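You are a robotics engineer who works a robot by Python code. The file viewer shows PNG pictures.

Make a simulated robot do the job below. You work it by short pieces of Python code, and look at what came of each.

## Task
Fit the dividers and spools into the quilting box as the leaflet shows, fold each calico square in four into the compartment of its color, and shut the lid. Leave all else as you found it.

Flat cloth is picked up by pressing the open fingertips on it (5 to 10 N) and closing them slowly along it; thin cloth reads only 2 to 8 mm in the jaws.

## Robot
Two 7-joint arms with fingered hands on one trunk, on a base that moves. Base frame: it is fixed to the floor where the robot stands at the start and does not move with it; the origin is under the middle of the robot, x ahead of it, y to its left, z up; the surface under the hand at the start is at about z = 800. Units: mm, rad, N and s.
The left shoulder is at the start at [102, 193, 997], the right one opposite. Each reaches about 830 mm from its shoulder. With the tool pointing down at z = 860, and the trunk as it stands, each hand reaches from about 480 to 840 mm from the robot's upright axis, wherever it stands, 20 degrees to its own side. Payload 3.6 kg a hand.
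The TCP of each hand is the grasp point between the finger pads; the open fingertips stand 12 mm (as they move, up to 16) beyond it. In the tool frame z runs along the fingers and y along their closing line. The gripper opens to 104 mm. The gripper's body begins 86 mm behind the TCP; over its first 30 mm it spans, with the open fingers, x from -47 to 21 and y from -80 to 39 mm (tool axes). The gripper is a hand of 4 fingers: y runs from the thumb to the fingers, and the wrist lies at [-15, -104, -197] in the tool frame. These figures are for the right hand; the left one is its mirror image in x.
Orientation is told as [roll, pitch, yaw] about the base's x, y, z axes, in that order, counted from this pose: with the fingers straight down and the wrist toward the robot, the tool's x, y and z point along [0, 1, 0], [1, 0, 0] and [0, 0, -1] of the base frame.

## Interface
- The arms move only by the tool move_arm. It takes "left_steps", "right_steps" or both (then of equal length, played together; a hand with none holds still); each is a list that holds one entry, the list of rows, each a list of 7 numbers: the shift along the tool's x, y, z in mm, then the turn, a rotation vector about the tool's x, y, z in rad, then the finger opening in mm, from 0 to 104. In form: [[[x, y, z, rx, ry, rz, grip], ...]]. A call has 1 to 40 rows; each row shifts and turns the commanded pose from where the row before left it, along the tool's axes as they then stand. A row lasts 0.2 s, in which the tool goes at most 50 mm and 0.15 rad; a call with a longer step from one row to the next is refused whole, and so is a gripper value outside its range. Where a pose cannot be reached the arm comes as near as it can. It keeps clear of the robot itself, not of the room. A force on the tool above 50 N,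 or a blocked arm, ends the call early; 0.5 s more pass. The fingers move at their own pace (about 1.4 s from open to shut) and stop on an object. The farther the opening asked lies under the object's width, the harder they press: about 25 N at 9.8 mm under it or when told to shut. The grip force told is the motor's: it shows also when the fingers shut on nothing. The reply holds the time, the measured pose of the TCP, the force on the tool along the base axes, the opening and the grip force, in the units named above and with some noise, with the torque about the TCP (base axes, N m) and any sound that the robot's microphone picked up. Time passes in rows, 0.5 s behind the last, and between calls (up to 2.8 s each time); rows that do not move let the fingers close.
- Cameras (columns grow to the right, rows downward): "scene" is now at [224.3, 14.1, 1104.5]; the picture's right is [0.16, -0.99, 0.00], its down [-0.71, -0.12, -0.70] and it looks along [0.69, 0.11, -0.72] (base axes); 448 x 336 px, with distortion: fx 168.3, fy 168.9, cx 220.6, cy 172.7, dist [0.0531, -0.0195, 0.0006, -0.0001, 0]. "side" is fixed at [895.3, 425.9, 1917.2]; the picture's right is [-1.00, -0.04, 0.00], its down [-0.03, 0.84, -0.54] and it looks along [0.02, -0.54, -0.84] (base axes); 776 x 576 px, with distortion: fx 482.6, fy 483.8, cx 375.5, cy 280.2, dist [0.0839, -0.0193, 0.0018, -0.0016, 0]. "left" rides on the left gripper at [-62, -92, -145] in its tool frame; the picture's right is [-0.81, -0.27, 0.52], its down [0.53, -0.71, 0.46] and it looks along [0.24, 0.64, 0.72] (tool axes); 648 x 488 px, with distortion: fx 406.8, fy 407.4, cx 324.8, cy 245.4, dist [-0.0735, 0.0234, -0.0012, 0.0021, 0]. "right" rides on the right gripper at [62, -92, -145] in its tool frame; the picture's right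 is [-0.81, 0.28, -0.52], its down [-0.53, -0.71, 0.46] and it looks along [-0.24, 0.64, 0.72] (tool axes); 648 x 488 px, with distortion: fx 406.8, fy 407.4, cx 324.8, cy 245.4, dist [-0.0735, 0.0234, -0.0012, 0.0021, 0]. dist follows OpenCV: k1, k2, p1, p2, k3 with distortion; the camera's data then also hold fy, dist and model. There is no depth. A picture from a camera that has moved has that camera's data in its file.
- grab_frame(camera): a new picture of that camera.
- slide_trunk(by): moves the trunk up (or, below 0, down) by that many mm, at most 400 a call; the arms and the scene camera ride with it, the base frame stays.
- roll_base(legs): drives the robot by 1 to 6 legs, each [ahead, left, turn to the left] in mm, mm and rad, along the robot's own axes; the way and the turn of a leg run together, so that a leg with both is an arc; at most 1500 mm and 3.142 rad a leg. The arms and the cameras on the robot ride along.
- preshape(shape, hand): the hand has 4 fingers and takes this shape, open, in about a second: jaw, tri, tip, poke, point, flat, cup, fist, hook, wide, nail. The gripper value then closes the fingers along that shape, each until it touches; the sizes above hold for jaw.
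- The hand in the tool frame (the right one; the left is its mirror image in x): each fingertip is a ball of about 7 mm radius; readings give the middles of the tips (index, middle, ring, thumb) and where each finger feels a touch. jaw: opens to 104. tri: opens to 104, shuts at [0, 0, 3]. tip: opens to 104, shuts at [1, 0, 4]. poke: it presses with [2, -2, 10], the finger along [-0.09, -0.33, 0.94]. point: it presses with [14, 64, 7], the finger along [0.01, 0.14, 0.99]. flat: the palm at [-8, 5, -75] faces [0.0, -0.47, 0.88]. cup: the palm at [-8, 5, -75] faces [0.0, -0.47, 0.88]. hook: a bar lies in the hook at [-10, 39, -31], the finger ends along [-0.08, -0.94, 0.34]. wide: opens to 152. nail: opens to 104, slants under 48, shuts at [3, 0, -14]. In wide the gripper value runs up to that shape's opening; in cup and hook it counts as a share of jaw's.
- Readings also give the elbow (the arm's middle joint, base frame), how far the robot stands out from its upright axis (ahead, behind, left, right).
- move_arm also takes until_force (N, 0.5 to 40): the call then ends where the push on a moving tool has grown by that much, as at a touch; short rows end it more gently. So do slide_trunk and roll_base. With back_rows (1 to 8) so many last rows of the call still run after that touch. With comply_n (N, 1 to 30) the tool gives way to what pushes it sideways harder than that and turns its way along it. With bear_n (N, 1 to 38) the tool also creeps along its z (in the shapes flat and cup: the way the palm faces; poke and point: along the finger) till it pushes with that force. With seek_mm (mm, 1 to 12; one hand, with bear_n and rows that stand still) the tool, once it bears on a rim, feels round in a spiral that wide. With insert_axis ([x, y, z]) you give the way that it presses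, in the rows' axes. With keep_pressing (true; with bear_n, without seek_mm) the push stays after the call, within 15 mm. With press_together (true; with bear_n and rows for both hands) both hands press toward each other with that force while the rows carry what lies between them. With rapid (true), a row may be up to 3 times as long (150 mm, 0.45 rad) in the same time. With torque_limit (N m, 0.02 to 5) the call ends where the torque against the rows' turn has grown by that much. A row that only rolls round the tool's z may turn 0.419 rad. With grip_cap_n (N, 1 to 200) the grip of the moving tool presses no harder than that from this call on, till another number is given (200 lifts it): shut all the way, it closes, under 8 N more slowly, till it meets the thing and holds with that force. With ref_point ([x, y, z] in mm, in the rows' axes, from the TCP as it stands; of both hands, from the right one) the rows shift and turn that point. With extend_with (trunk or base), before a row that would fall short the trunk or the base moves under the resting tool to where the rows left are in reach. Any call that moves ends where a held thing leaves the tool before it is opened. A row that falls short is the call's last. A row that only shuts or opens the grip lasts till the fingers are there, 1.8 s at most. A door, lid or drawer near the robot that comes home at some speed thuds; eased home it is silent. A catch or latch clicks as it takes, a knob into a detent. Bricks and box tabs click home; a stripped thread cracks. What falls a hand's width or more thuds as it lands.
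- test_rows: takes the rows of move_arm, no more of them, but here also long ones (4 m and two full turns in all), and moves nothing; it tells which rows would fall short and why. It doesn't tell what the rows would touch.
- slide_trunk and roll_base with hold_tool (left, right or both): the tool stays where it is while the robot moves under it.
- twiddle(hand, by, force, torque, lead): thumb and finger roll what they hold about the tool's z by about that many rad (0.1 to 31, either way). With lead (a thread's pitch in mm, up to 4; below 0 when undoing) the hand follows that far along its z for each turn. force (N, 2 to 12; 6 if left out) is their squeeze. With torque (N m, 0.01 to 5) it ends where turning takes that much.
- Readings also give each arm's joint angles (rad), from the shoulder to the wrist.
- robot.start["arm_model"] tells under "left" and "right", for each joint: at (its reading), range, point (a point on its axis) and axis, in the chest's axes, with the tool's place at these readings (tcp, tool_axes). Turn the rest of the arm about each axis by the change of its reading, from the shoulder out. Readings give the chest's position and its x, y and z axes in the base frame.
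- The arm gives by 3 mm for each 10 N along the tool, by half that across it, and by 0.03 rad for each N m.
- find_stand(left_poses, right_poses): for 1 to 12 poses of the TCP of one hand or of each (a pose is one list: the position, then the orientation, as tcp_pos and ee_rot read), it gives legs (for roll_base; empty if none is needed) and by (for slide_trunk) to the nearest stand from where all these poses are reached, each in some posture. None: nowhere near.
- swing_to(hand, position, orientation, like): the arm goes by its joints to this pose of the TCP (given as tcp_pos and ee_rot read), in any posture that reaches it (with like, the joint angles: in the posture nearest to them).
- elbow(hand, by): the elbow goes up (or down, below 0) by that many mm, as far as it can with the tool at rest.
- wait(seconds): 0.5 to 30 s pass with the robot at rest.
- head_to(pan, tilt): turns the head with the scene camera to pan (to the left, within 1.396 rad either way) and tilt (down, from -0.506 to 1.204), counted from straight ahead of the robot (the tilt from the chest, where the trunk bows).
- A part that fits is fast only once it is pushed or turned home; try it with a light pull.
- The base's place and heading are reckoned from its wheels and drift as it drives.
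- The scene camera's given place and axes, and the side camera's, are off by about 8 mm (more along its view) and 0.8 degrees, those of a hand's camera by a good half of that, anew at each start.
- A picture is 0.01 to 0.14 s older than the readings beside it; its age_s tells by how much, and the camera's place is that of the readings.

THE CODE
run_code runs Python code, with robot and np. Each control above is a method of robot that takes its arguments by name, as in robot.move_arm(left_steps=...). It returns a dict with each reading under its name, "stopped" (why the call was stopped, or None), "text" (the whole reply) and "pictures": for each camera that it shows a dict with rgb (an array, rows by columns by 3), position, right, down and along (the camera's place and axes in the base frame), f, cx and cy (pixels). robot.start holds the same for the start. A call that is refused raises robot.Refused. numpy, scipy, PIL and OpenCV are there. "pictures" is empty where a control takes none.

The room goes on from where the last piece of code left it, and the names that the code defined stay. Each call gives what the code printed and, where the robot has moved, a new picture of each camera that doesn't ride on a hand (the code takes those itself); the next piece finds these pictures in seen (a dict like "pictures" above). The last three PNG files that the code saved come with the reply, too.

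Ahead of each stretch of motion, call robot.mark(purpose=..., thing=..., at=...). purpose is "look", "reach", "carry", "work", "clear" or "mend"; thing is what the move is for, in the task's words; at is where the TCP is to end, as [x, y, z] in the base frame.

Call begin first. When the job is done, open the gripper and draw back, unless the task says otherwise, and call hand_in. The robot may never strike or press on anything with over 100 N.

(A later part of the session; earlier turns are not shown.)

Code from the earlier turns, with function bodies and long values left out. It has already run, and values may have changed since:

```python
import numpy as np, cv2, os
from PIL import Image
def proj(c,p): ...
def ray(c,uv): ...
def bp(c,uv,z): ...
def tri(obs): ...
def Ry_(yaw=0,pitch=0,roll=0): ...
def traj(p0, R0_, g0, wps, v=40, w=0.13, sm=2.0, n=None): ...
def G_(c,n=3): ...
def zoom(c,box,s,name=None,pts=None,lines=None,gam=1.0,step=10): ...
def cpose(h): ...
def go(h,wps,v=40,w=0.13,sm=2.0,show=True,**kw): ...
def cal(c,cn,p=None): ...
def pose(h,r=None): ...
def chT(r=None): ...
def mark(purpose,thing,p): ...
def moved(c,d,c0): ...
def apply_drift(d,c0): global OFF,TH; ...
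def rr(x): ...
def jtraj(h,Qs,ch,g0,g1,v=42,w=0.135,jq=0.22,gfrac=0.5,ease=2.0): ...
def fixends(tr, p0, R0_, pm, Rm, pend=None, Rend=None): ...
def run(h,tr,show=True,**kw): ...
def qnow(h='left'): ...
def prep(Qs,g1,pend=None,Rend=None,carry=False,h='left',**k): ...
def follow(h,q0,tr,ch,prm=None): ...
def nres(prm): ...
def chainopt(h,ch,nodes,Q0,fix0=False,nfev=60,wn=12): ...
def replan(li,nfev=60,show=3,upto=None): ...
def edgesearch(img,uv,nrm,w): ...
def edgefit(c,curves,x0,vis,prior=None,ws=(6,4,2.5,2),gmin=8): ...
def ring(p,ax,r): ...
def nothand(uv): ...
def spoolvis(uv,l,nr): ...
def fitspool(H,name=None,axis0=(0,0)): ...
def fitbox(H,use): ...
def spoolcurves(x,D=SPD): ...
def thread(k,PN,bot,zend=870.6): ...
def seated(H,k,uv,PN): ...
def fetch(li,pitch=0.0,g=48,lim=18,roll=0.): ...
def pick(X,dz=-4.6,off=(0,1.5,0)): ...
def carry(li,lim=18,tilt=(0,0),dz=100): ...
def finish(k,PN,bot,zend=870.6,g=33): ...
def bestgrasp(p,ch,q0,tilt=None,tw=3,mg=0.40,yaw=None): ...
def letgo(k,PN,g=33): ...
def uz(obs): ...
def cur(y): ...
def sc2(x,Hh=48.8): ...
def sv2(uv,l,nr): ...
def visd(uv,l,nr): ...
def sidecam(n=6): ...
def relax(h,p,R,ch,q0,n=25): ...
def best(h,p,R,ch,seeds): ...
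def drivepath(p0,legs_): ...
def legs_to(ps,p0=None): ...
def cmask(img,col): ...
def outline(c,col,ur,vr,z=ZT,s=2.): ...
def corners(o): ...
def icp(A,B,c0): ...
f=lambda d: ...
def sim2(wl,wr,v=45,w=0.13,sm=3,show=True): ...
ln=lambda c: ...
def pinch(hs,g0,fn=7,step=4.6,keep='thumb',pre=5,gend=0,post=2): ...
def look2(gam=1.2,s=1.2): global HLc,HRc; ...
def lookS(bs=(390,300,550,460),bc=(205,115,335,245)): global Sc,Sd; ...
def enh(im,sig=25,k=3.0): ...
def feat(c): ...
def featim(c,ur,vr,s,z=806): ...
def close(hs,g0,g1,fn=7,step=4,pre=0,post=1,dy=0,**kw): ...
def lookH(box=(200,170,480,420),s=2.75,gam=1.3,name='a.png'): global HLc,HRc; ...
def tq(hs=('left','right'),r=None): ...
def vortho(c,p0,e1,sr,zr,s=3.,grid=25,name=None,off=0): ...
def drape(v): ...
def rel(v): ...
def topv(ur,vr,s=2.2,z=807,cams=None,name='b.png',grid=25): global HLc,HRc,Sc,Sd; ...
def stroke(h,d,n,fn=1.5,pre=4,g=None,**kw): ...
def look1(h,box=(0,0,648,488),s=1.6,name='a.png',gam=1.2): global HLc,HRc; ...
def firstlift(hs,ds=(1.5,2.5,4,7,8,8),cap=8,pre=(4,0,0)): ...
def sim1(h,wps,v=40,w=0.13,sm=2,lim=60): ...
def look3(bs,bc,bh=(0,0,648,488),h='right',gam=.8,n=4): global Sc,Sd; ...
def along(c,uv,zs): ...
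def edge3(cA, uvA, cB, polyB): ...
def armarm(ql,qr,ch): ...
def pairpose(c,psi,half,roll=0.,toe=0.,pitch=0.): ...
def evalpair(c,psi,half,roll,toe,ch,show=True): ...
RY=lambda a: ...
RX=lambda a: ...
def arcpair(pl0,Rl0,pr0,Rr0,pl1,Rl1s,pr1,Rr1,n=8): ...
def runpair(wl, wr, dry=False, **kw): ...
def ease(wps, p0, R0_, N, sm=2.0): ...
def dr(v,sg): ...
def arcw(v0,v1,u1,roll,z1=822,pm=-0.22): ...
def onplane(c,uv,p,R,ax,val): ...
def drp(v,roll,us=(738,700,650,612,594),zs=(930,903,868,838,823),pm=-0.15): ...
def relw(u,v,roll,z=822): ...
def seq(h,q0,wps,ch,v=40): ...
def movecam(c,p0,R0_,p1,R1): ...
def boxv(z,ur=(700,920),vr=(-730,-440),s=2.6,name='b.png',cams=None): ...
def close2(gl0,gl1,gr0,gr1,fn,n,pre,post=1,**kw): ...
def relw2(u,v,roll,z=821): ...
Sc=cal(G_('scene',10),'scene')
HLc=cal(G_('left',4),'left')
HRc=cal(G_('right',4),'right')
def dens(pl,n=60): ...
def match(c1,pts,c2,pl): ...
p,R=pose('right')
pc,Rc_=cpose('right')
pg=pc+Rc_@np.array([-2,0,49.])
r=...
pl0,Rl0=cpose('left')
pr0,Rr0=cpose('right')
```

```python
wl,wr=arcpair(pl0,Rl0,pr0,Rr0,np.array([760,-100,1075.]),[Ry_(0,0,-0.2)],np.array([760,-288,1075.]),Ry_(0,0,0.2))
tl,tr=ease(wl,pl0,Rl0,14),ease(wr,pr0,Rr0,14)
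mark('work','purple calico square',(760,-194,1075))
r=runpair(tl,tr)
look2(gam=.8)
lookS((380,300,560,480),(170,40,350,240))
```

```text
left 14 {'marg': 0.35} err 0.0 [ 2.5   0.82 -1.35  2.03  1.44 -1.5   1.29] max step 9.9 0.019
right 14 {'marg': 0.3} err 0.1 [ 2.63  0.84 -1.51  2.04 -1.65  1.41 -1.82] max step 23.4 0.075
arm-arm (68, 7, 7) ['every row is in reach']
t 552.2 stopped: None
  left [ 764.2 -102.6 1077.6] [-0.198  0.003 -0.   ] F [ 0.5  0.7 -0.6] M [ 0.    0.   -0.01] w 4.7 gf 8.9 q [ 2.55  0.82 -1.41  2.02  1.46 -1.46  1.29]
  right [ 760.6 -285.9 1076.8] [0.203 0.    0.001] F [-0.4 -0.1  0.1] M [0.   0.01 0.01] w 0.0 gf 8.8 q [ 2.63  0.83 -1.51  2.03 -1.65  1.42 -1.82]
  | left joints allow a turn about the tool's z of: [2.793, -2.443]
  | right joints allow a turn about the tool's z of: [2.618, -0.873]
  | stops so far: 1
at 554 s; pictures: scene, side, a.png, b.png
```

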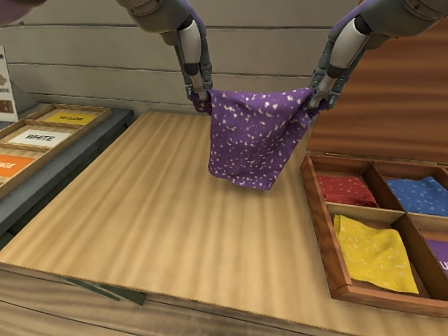

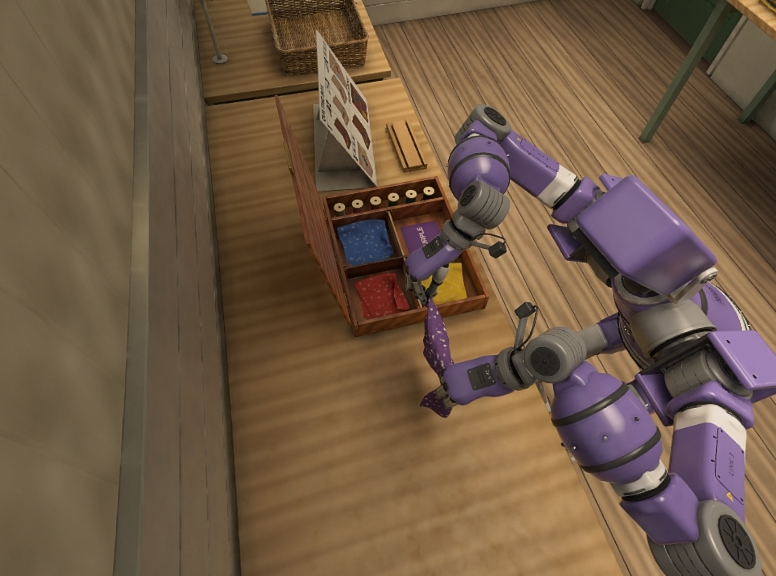

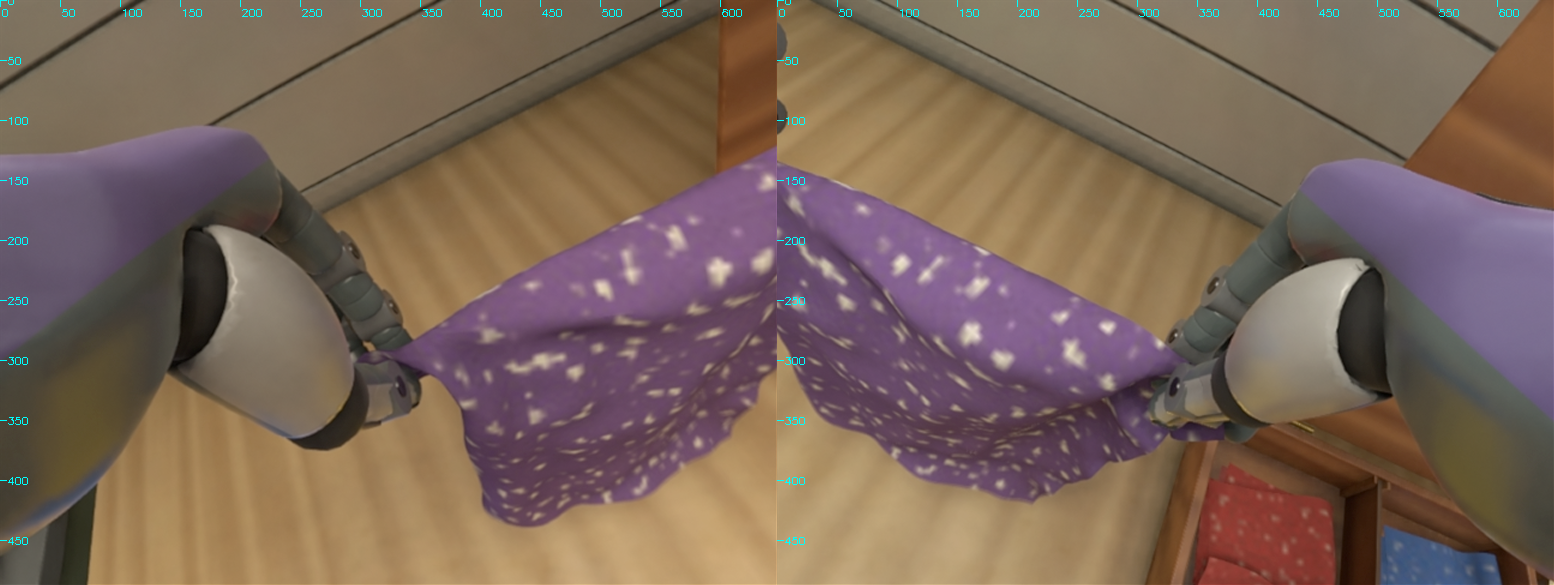

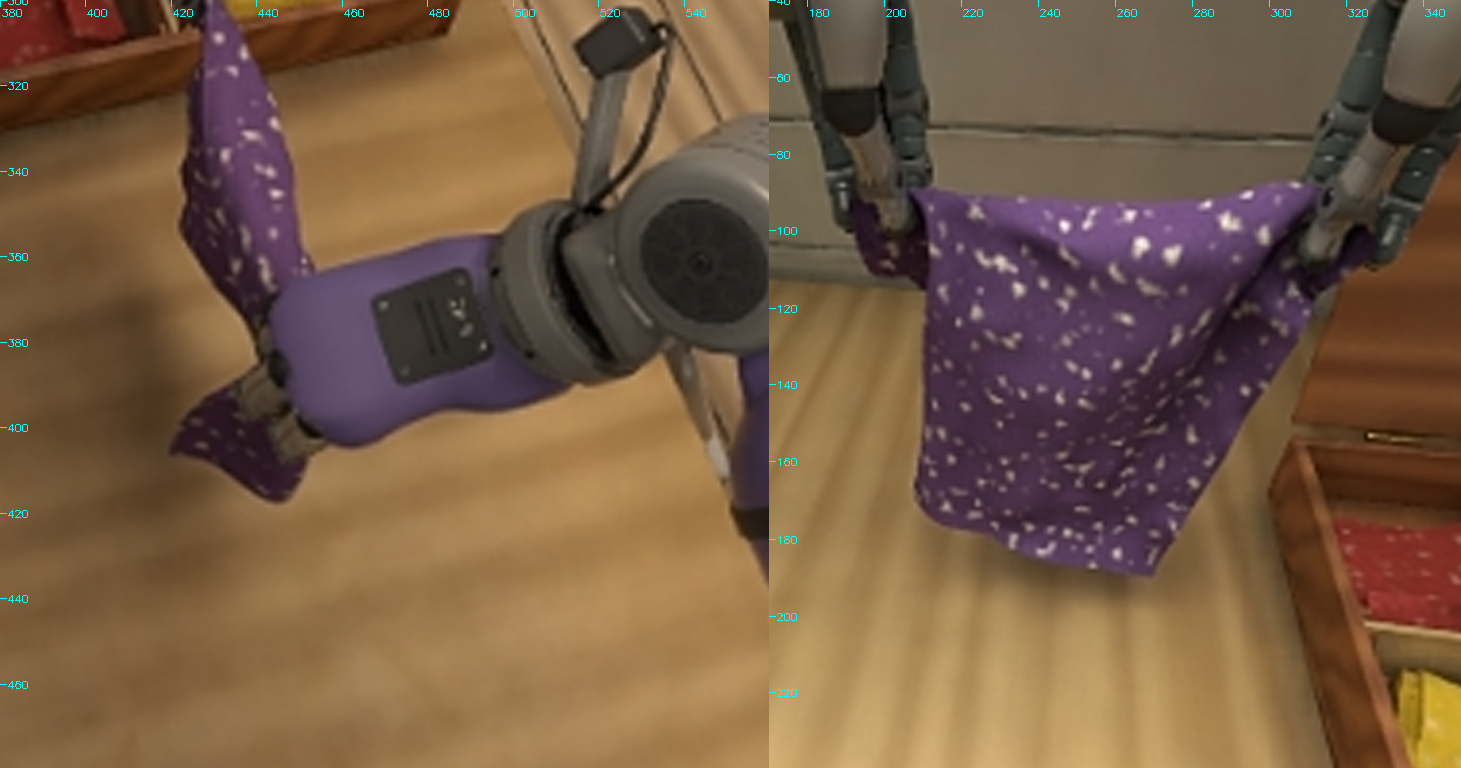

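```python
Sd=sidecam(10);Sc=cal(G_('scene',10),'scene');HLc=cal(G_('left',4),'left');HRc=cal(G_('right',4),'right')
for nm,px in (('back corner',(420,406)),('front fold',(446,417)),('bulge back',(422,350)),('bulge front',(449,345))):
    d=ray(Sd,px)[0];print(nm,[(Sd['position']+d*(z-Sd['position'][2])/d[2]).round(0) for z in (1075,1040,960,880,850)])
print('BR corner',tri([(Sc,(269,189)),(HRc,(214,418))]))
print('bottom');match(Sc,[(208,168),(212,174),(225,178),(240,184),(255,187),(269,189)],HLc,[(400,400),(402,420),(420,436),(445,438),(480,421),(530,416),(570,388),(610,360),(640,315)])
print('top L-scene');match(Sc,[(215,90),(230,91),(245,92),(260,93)],HLc,[(340,283),(390,250),(450,220),(530,180),(600,145),(647,122)])
print('top R-scene');match(Sc,[(245,92),(260,93),(275,92),(290,90),(303,88)],HRc,[(0,135),(60,156),(120,185),(200,218),(270,250),(330,290)])
zoom(Sd,(400,280,480,430),6.5,'b.png',gam=.65)
zoom(Sc,(180,70,340,200),7,'a.png',gam=.65)
```

```text
back corner [array([ 834.,  -81., 1075.]), array([ 828.,  -92., 1040.]), array([ 815., -117.,  960.]), array([ 802., -141.,  880.]), array([ 797., -151.,  850.])]
front fold [array([ 795.,  -53., 1075.]), array([ 788.,  -62., 1040.]), array([771., -84., 960.]), array([ 755., -106.,  880.]), array([ 748., -114.,  850.])]
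bulge back [array([ 800., -183., 1075.]), array([ 792., -198., 1040.]), array([ 776., -232.,  960.]), array([ 760., -267.,  880.]), array([ 754., -279.,  850.])]
bulge front [array([ 747., -181., 1075.]), array([ 738., -196., 1040.]), array([ 716., -230.,  960.]), array([ 695., -264.,  880.]), array([ 687., -277.,  850.])]
BR corner (array([ 758.448, -262.928,  845.374]), array([0., 0.]))
bottom
(208, 168) -> [401. 410.] [768. -98. 889.] [0. 0.] scene [[208. 168.]] side [[441. 421.]]
(212, 174) -> [434. 437.] [ 739. -114.  898.] [0.7 0.7] scene [[211.7 174. ]] side [[453. 409.]]
(225, 178) -> [477. 422.] [ 738. -147.  890.] [0.4 0.4] scene [[224.8 178. ]] side [[448. 395.]]
(240, 184) -> [534. 413.] [ 730. -186.  885.] [0.1 0.1] scene [[240.1 184. ]] side [[446. 379.]]
(255, 187) -> [572. 386.] [ 738. -223.  870.] [0.2 0.2] scene [[255.1 187. ]] side [[436. 367.]]
(269, 189) -> [607. 362.] [ 746. -259.  860.] [0.2 0.2] scene [[268.9 189. ]] side [[428. 355.]]
top L-scene
(215, 90) -> [355. 273.] [ 770. -122. 1083.] [0.5 0.5] scene [[214.7  90. ]] side [[448. 375.]]
(230, 91) -> [410. 240.] [ 775. -149. 1081.] [0.4 0.4] scene [[229.8  91.1]] side [[441. 362.]]
(245, 92) -> [468. 211.] [ 776. -175. 1081.] [0.3 0.3] scene [[244.9  92.1]] side [[436. 350.]]
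(260, 93) -> [526. 182.] [ 776. -202. 1080.] [0. 0.] scene [[260.  93.]] side [[431. 337.]]
top R-scene
(245, 92) -> [114. 182.] [ 771. -175. 1083.] [0.5 0.5] scene [[244.8  91.8]] side [[438. 349.]]
(260, 93) -> [177. 209.] [ 776. -202. 1080.] [0.3 0.3] scene [[260.1  93.1]] side [[431. 337.]]
(275, 92) -> [228. 231.] [ 775. -227. 1083.] [0.2 0.2] scene [[275.1  92.1]] side [[428. 325.]]
(290, 90) -> [273. 252.] [ 771. -249. 1089.] [0.4 0.4] scene [[289.8  89.9]] side [[427. 313.]]
(303, 88) -> [309. 276.] [ 763. -267. 1095.] [0.3 0.3] scene [[302.8  88. ]] side [[428. 303.]]
at 554 s; pictures: b.png, a.png
```

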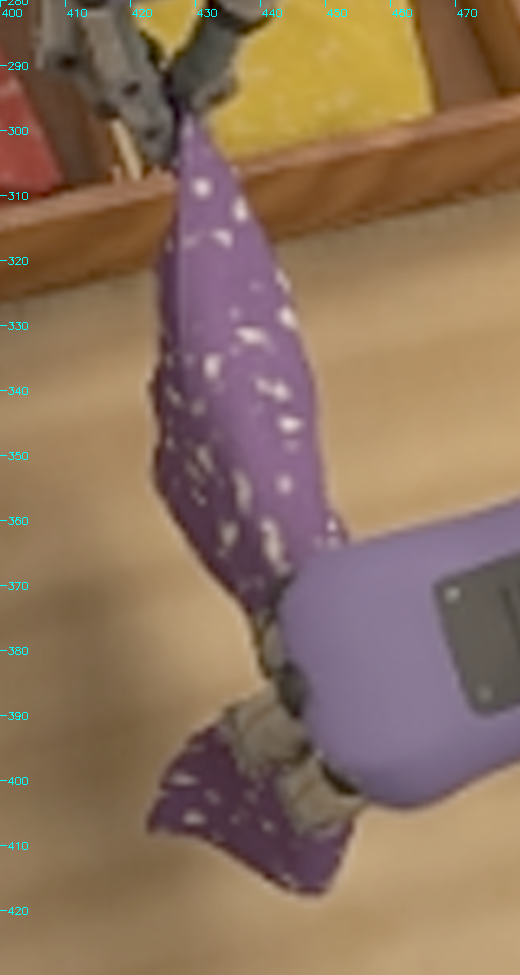

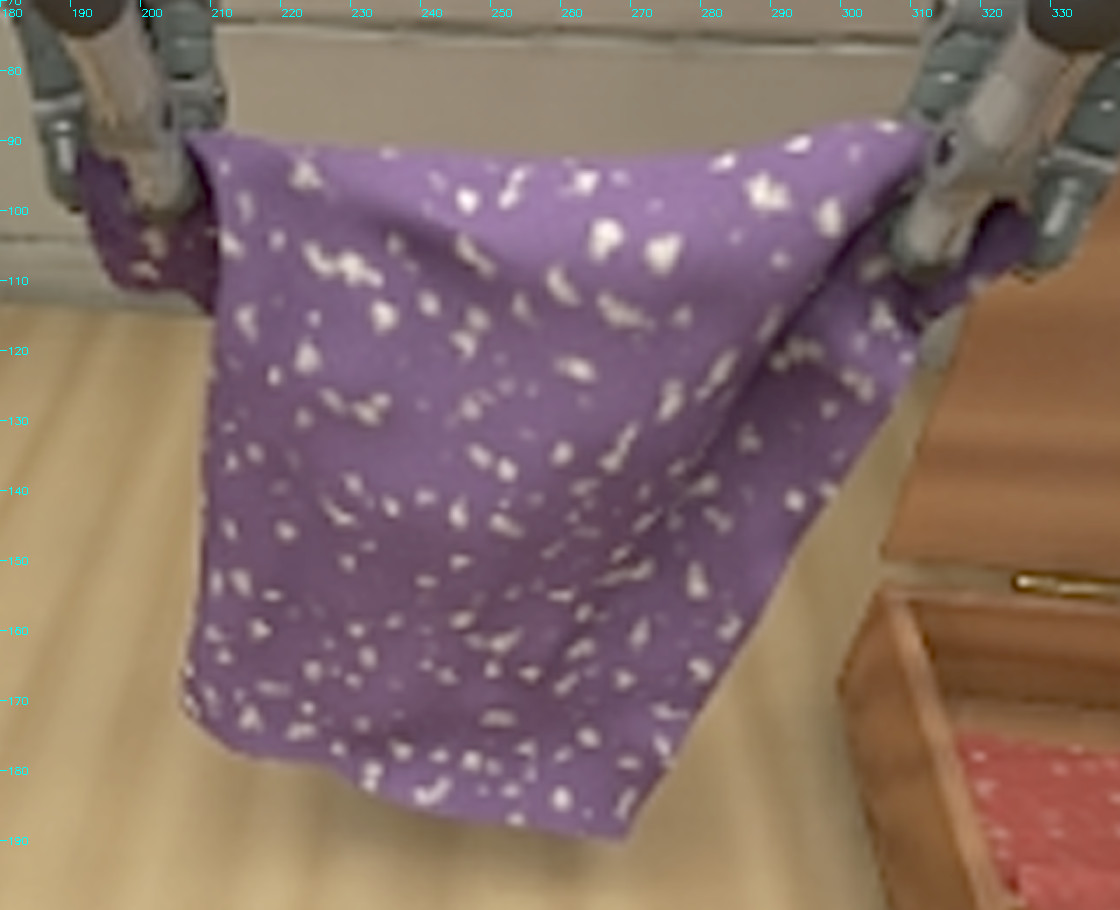

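```python
pl0,Rl0=cpose('left');pr0,Rr0=cpose('right')
wl,wr=arcpair(pl0,Rl0,pr0,Rr0,np.array([800,-105,1030.]),[Ry_(0,0,-0.85)],np.array([800,-235,1150.]),Ry_(0,-0.1,0.05))
tl,tr=ease(wl,pl0,Rl0,10),ease(wr,pr0,Rr0,10)
Rl=Ry_(0,0,-0.85);pl=np.array([800,-105,1030.])
ext=traj(pl,Rl,0,[(pl+[0,0.01,0],None,22,0.004),(pl-Rl[:,2]*22+[0,0,2],None,36,10),((800,-50,1040),Ry_(0,0,-1.0),36,16)],sm=1.5)
tl2=tl+ext;tr2=tr+[tr[-1]]*len(ext)
o=runpair(tl2,tr2,dry=True)
print([round(np.linalg.norm(a[0]-b[0])) for a,b in zip(tl2,tr2)],[round(a[2]) for a in tl2])
for pp,ro in (((800,-180,975),-1.1),((850,-180,975),-1.1),((760,-180,975),-1.1)):
    Q,e,mc=seq('left',o['left'][-1],[(pp,Ry_(0,0,ro))],chT());print(pp,Q[-1].round(2),e,mc)
```

```text
left 19 {'marg': 0.43} err 0.0 [ 2.06  1.26 -1.3   1.97  1.82 -0.64  0.98] max step 14.7 0.081
right 19 {'marg': 0.34} err 0.0 [ 2.62  0.5  -1.34  1.71 -1.79  1.66 -1.94] max step 13.4 0.023
arm-arm (69, 7, 7) ['every row is in reach']
[186, 181, 175, 171, 169, 168, 170, 173, 176, 177, 177, 177, 177, 177, 178, 184, 197, 210, 215] [0, 0, 0, 0, 0, 0, 0, 0, 0, 0, 3, 11, 19, 26, 32, 35, 36, 36, 36]
(800, -180, 975) [ 1.91  0.98 -1.38  2.07  1.02 -0.46  1.73] 0 {'marg': 0.44}
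(850, -180, 975) [ 1.96  0.88 -1.42  1.86  1.25 -0.41  1.49] 0 {'marg': 0.54}
(760, -180, 975) [ 1.86  1.05 -1.35  2.23  0.87 -0.51  1.88] 0 {'marg': 0.28}
at 554 s; pictures: scene, side
```

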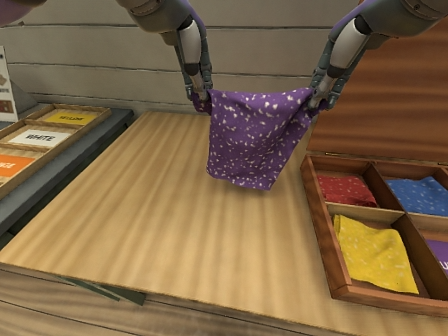

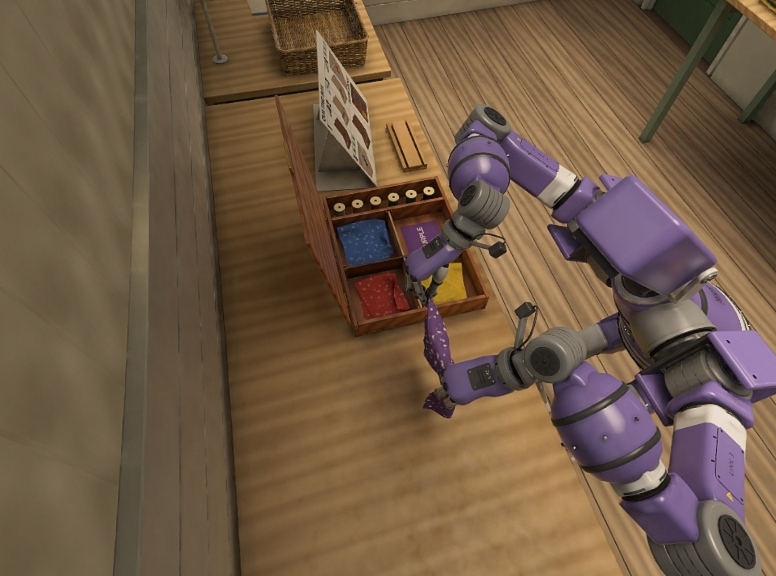

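```python
mark('mend','purple calico square',(800,-50,1040))
r=runpair(tl2,tr2)
look2(gam=.8)
lookS((370,280,550,460),(170,20,350,220))
```

```text
left 19 {'marg': 0.43} err 0.0 [ 2.06  1.26 -1.3   1.97  1.82 -0.64  0.98] max step 14.7 0.081
right 19 {'marg': 0.34} err 0.0 [ 2.62  0.5  -1.34  1.71 -1.79  1.66 -1.94] max step 13.4 0.023
arm-arm (69, 7, 7) ['every row is in reach']
t 558.8 stopped: None
  left [ 802.8  -52.  1041. ] [-0.998  0.     0.001] F [-0.6  0.1 -0.2] M [-0.02 -0.04 -0.01] w 36.7 gf 0.1 q [ 2.12  1.25 -1.34  1.96  1.84 -0.64  0.98]
  right [ 801.1 -234.6 1151.5] [ 0.049 -0.1    0.002] F [-0.1 -1.1 -0.7] M [-0.03 -0.01  0.01] w 0.0 gf 9.3 q [ 2.72  0.51 -1.45  1.7  -1.71  1.59 -1.93]
  | left joints allow a turn about the tool's z of: [2.443, -2.793]
  | right joints allow a turn about the tool's z of: [1.396, -0.873]
  | stops so far: 1
at 560 s; pictures: scene, side, a.png, b.png
```

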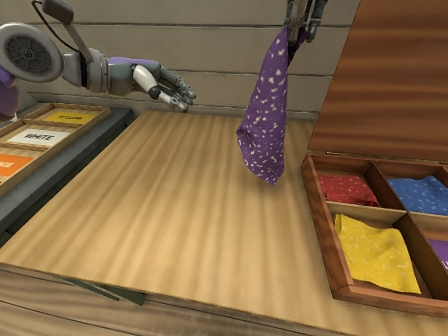

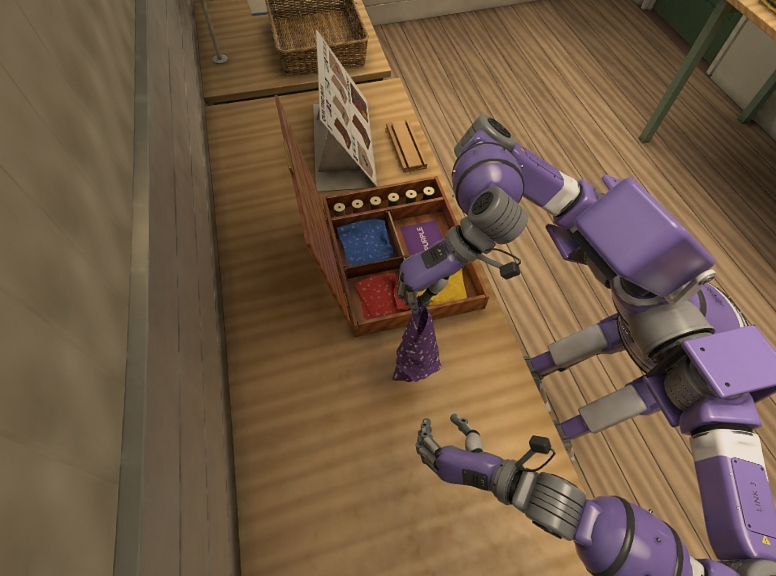

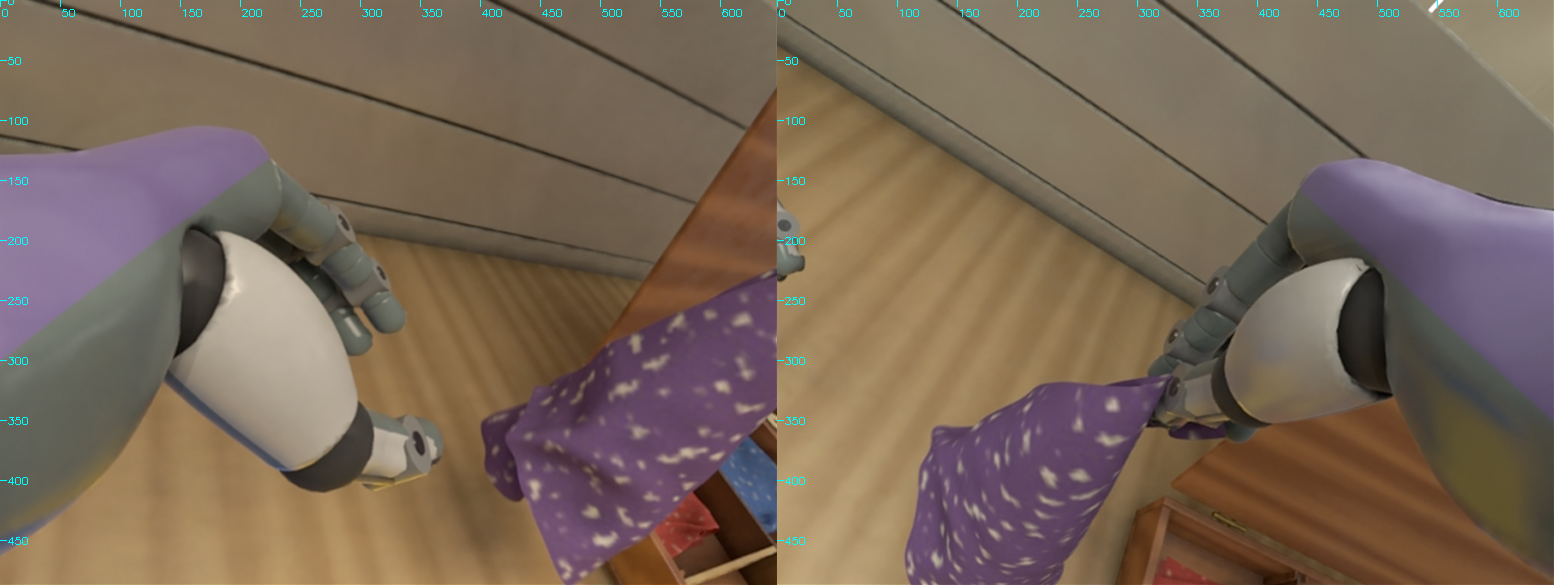

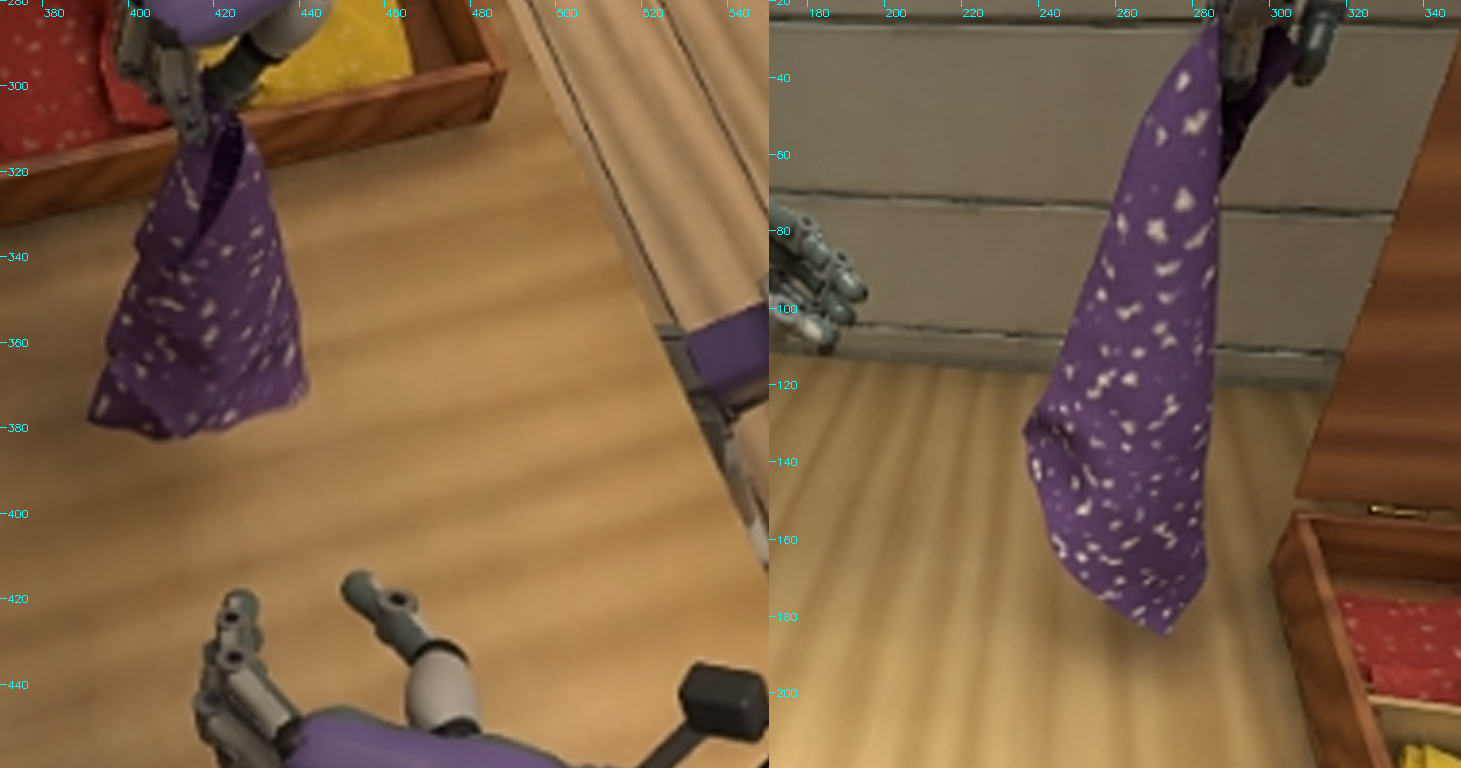

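```python
Sd=sidecam(12);Sc=cal(G_('scene',10),'scene');HLc=cal(G_('left',4),'left');HRc=cal(G_('right',4),'right')
a=zoom(HLc,(390,220,648,488),3.3,step=20,gam=.6);b=zoom(HRc,(90,290,350,488),3.3,step=20,gam=.6)
Image.fromarray(a).save('a.png');Image.fromarray(b).save('c.png')
a=zoom(Sd,(375,290,455,400),8,gam=.55);b=zoom(Sc,(220,20,320,196),5,gam=.6);n=min(len(a),len(b));Image.fromarray(np.concatenate([a[:n],b[:n]],1)).save('b.png')
print('low tip',tri([(Sc,(273,185)),(Sd,(440,375))]))
print('left knuckle',tri([(Sc,(236,132)),(HLc,(422,362))]),tri([(Sc,(236,132)),(HLc,(422,362)),(HRc,(131,356))]))
print('back',tri([(Sd,(391,379)),(HLc,(402,352))]),tri([(Sd,(391,379)),(HLc,(430,417))]))
```

```text
low tip (array([ 736.531, -234.659,  871.048]), array([31., 31.]))
left knuckle (array([ 816.182, -161.904,  969.565]), array([0.4, 0.4])) (array([ 816.314, -161.155,  969.941]), array([0.9, 0.6, 1.2]))
back (array([ 853.36 , -199.225,  917.788]), array([1.9, 1.9])) (array([ 830.063, -238.724,  853.983]), array([18.8, 18.8]))
at 563 s; pictures: a.png, c.png, b.png
```

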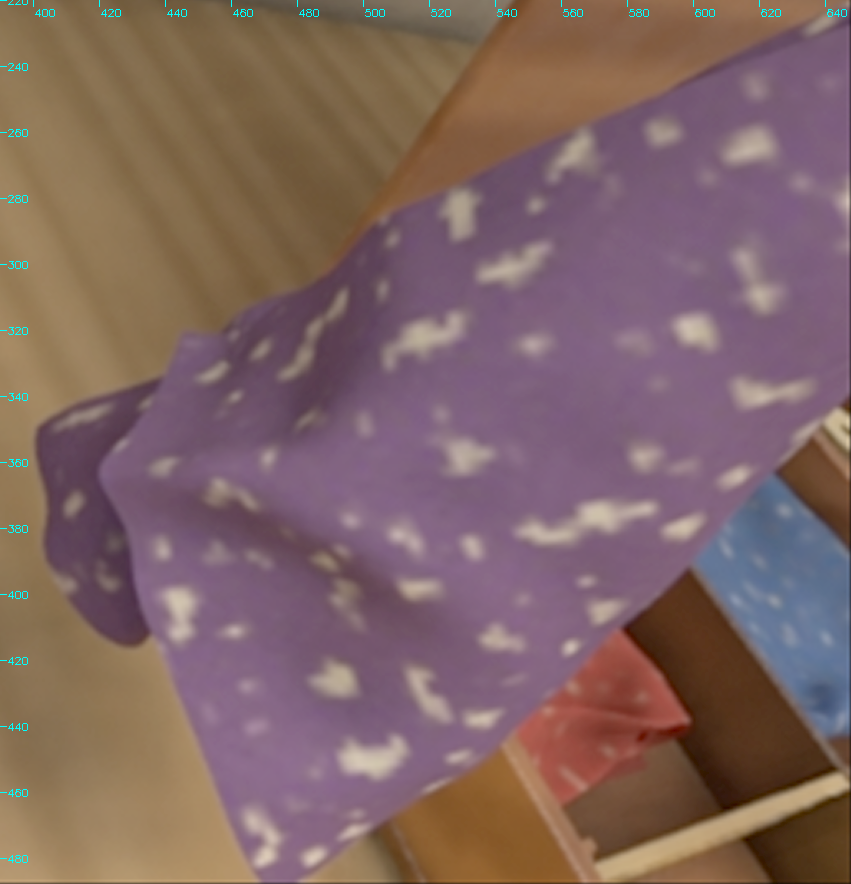

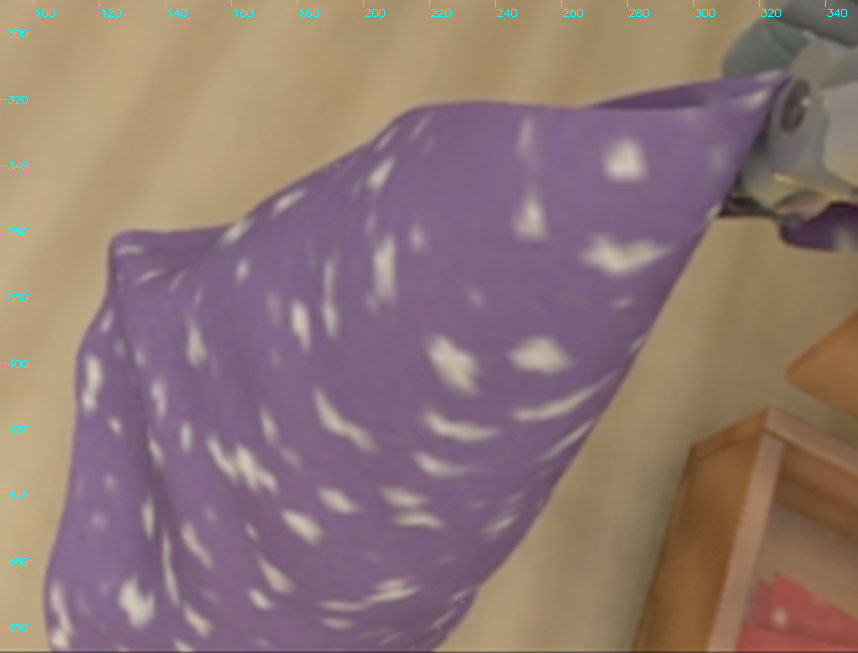

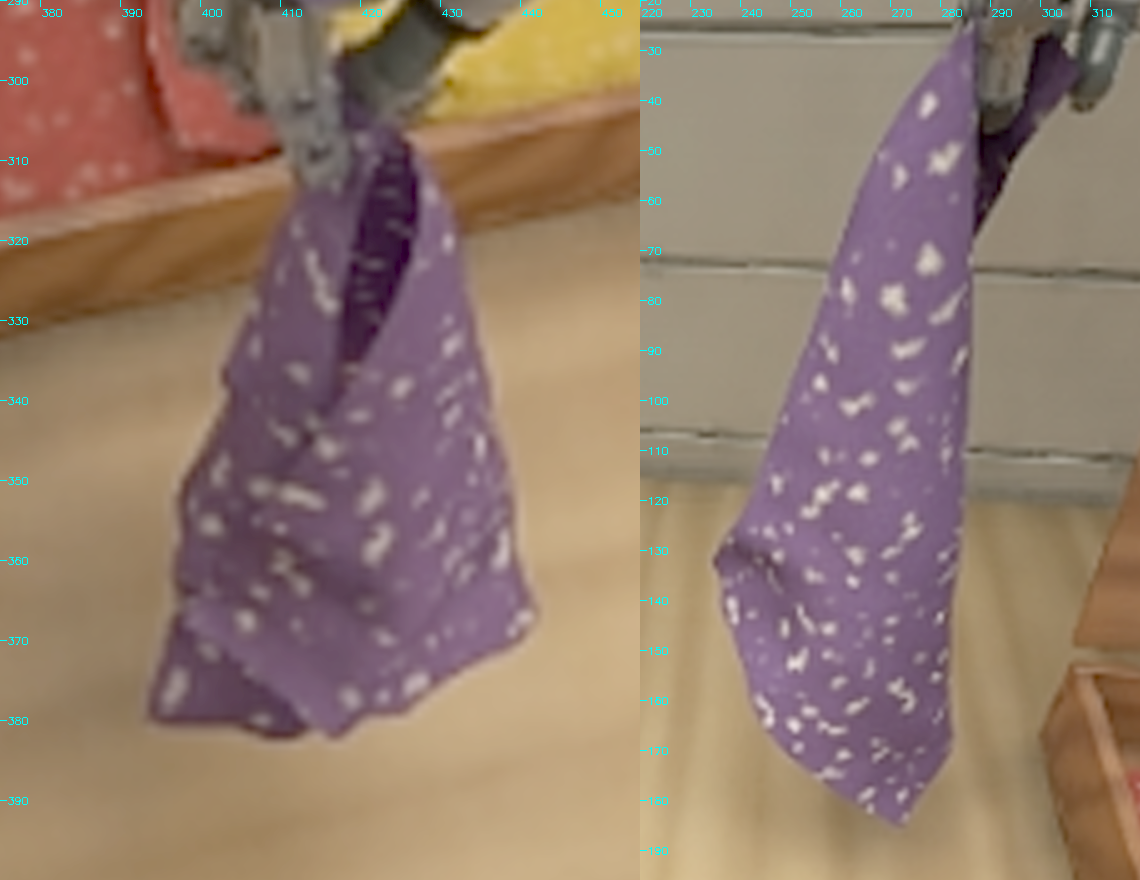

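```python
Sd=sidecam(12);Sc=cal(G_('scene',10),'scene');HLc=cal(G_('left',4),'left');HRc=cal(G_('right',4),'right')
print('side at',Sd['position'].round(0),'Lcam',HLc['position'].round(0))
a=zoom(HLc,(380,290,560,488),4.5,step=20,gam=.55)
b=zoom(Sd,(385,330,450,395),13.71,gam=.5);c=zoom(Sc,(225,105,295,195),9.9,gam=.55);n=min(len(a),len(b),len(c));Image.fromarray(np.concatenate([a[:n],b[:n]],1)).save('a.png');Image.fromarray(c).save('b.png')
```

```text
side at [ 970.  176. 1912.] Lcam [ 713.   33. 1162.]
at 563 s; pictures: a.png, b.png
```

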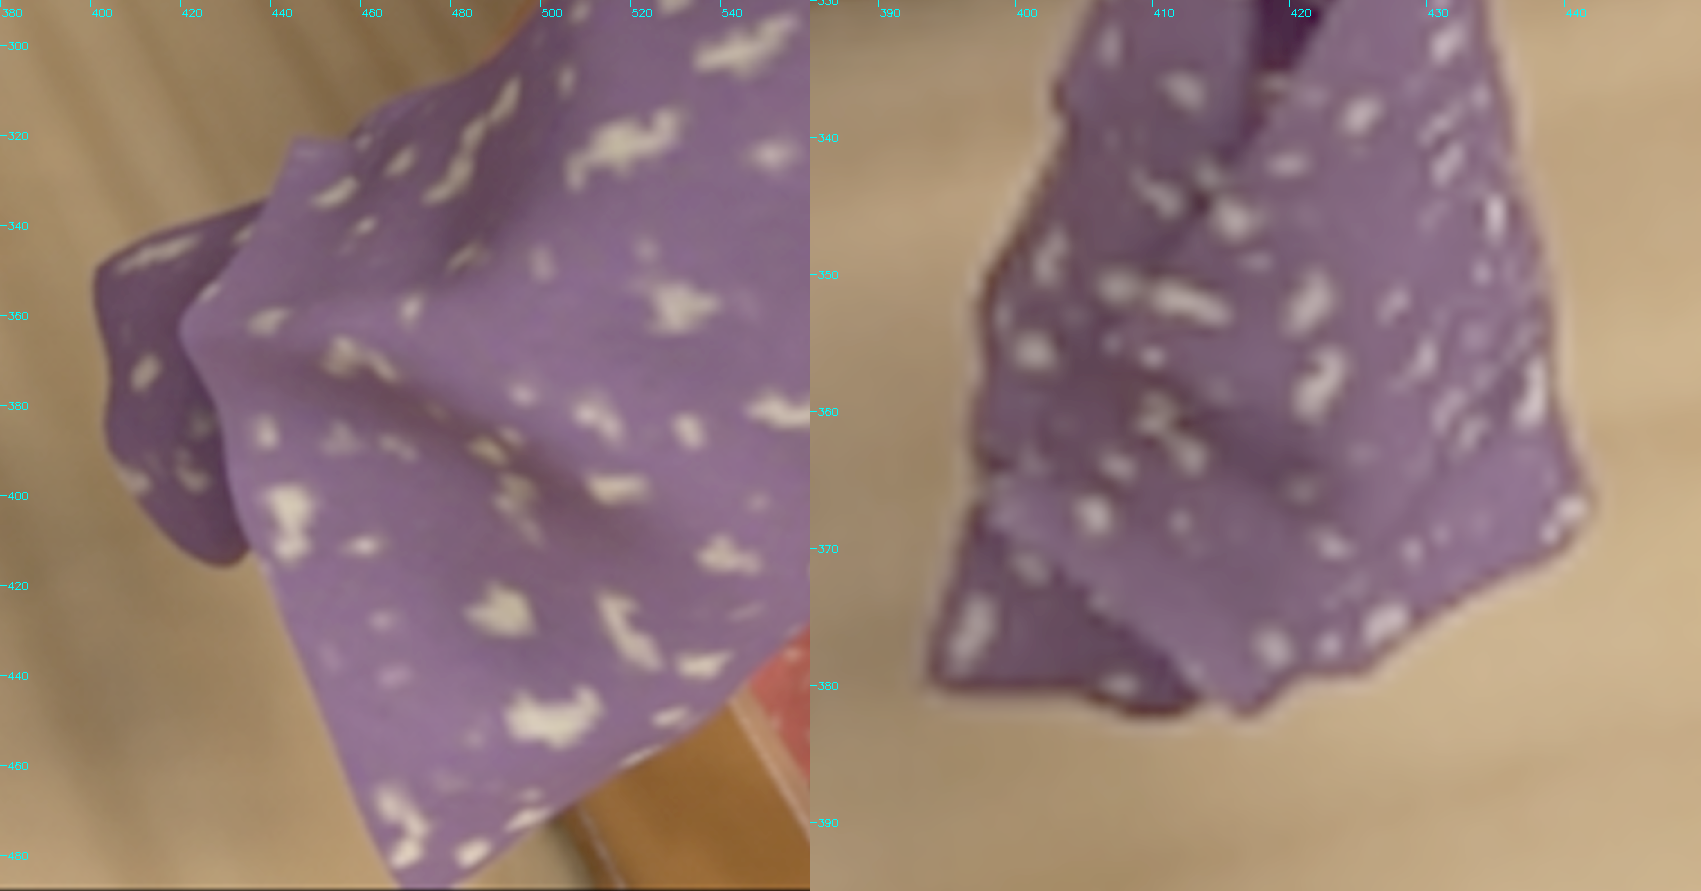

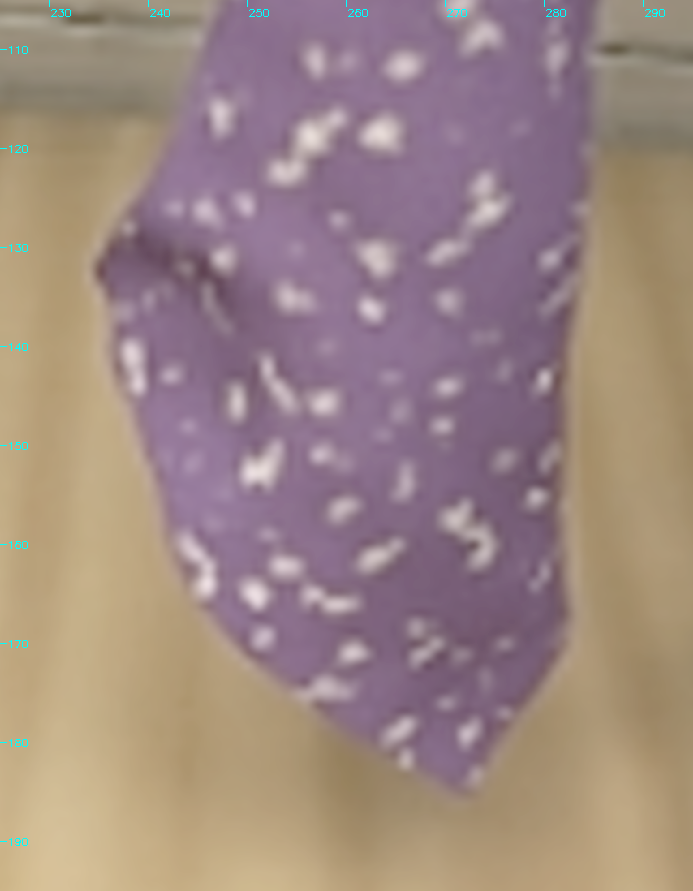

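```python
g=pose('right')[0]
def T_(n,*obs):
    P,res=tri(list(obs));print(n,P.round(0),res,'d grip',round(np.linalg.norm(P-g)),'L',proj(HLc,P).round(0),'Sc',proj(Sc,P).round(0),'Sd',proj(Sd,P).round(0),'R',proj(HRc,P).round(0));return P
T_('knuckle',(Sc,(234.5,132)),(HLc,(420,362)),(Sd,(416.5,382)))
T_('top corner',(HLc,(445,321)),(Sd,(397.5,367)))
T_('blob',(Sc,(238.5,142)),(HLc,(444,404)))
T_('blob2',(Sc,(245,162)),(HLc,(469,473)))
T_('blob3',(Sc,(251.5,152)),(HLc,(503,449)))
T_('tail corner',(HLc,(401,350)),(Sd,(393.5,380)))
T_('tail speck',(HLc,(414,346)),(Sd,(396.5,376)))
T_('tail speck2',(HLc,(412,373)),(Sd,(407.5,380)))
T_('edge bend',(HLc,(488,304)),(Sd,(397,352)))
T_('edge bend2',(HLc,(508,284)),(Sd,(403,345)))
for z in (870,850,830):
    print(z,bp(Sc,[(272,185.5),(282.5,168)],z).round(0),proj(Sd,bp(Sc,[(272,185.5),(282.5,168)],z)).round(0),proj(HLc,bp(Sc,[(272,185.5),(282.5,168)],z)).round(0))
for z in (900,880,860,840):
    print('tail low',z,bp(HLc,[(428,416),(404,390)],z).round(0),proj(Sd,bp(HLc,[(428,416),(404,390)],z)).round(0),proj(Sc,bp(HLc,[(428,416),(404,390)],z)).round(0))
```

```text
knuckle [ 812. -159.  973.] [0.6 3.2 3.3] d grip 194 L [[424. 365.]] Sc [[235. 132.]] Sd [[416. 383.]] R [[127. 359.]]
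top corner [ 842. -197.  978.] [3.3 3.3] d grip 182 L [[449. 322.]] Sc [[251. 125.]] Sd [[397. 368.]] R [[193. 348.]]
blob [ 789. -171.  961.] [0.1 0.1] d grip 201 L [[444. 404.]] Sc [[239. 142.]] Sd [[425. 377.]] R [[122. 401.]]
blob2 [ 750. -191.  935.] [0.2 0.2] d grip 226 L [[469. 473.]] Sc [[245. 162.]] Sd [[438. 370.]] R [[112. 472.]]
blob3 [ 754. -202.  962.] [0.4 0.4] d grip 198 L [[503. 448.]] Sc [[251. 152.]] Sd [[436. 360.]] R [[136. 467.]]
tail corner [ 850. -192.  926.] [2.7 2.7] d grip 234 L [[404. 351.]] Sc [[247. 140.]] Sd [[393. 381.]] R [[176. 359.]]
tail speck [ 844. -193.  941.] [3.2 3.2] d grip 218 L [[418. 347.]] Sc [[248. 137.]] Sd [[396. 377.]] R [[178. 359.]]
tail speck2 [ 823. -181.  938.] [2.4 2.4] d grip 221 L [[415. 374.]] Sc [[243. 142.]] Sd [[407. 381.]] R [[152. 375.]]
edge bend [ 839. -219. 1004.] [3.5 3.5] d grip 153 L [[493. 306.]] Sc [[262. 116.]] Sd [[396. 353.]] R [[226. 352.]]
edge bend2 [ 831. -214. 1032.] [8.6 8.6] d grip 125 L [[521. 288.]] Sc [[262. 105.]] Sd [[401. 349.]] R [[230. 343.]]
870 [[ 747. -264.  870.]
 [ 815. -295.  870.]] [[427. 352.]
 [396. 346.]] [[484. 487.]
 [470. 408.]]
850 [[ 765. -269.  850.]
 [ 837. -302.  850.]] [[419. 355.]
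 [386. 349.]] [[464. 473.]
 [453. 396.]]
830 [[ 783. -274.  830.]
 [ 859. -309.  830.]] [[410. 358.]
 [376. 352.]] [[446. 460.]
 [438. 386.]]
tail low 900 [[ 804. -211.  900.]
 [ 828. -198.  900.]] [[411. 373.]
 [402. 381.]] [[252. 159.]
 [248. 153.]]
tail low 880 [[ 811. -230.  880.]
 [ 837. -216.  880.]] [[405. 369.]
 [396. 378.]] [[259. 164.]
 [254. 157.]]
tail low 860 [[ 817. -248.  860.]
 [ 846. -233.  860.]] [[400. 366.]
 [390. 375.]] [[264. 168.]
 [259. 161.]]
tail low 840 [[ 824. -267.  840.]
 [ 854. -251.  840.]] [[395. 363.]
 [384. 372.]] [[269. 172.]
 [264. 165.]]
at 563 s; pictures: none, as the robot has not moved
```

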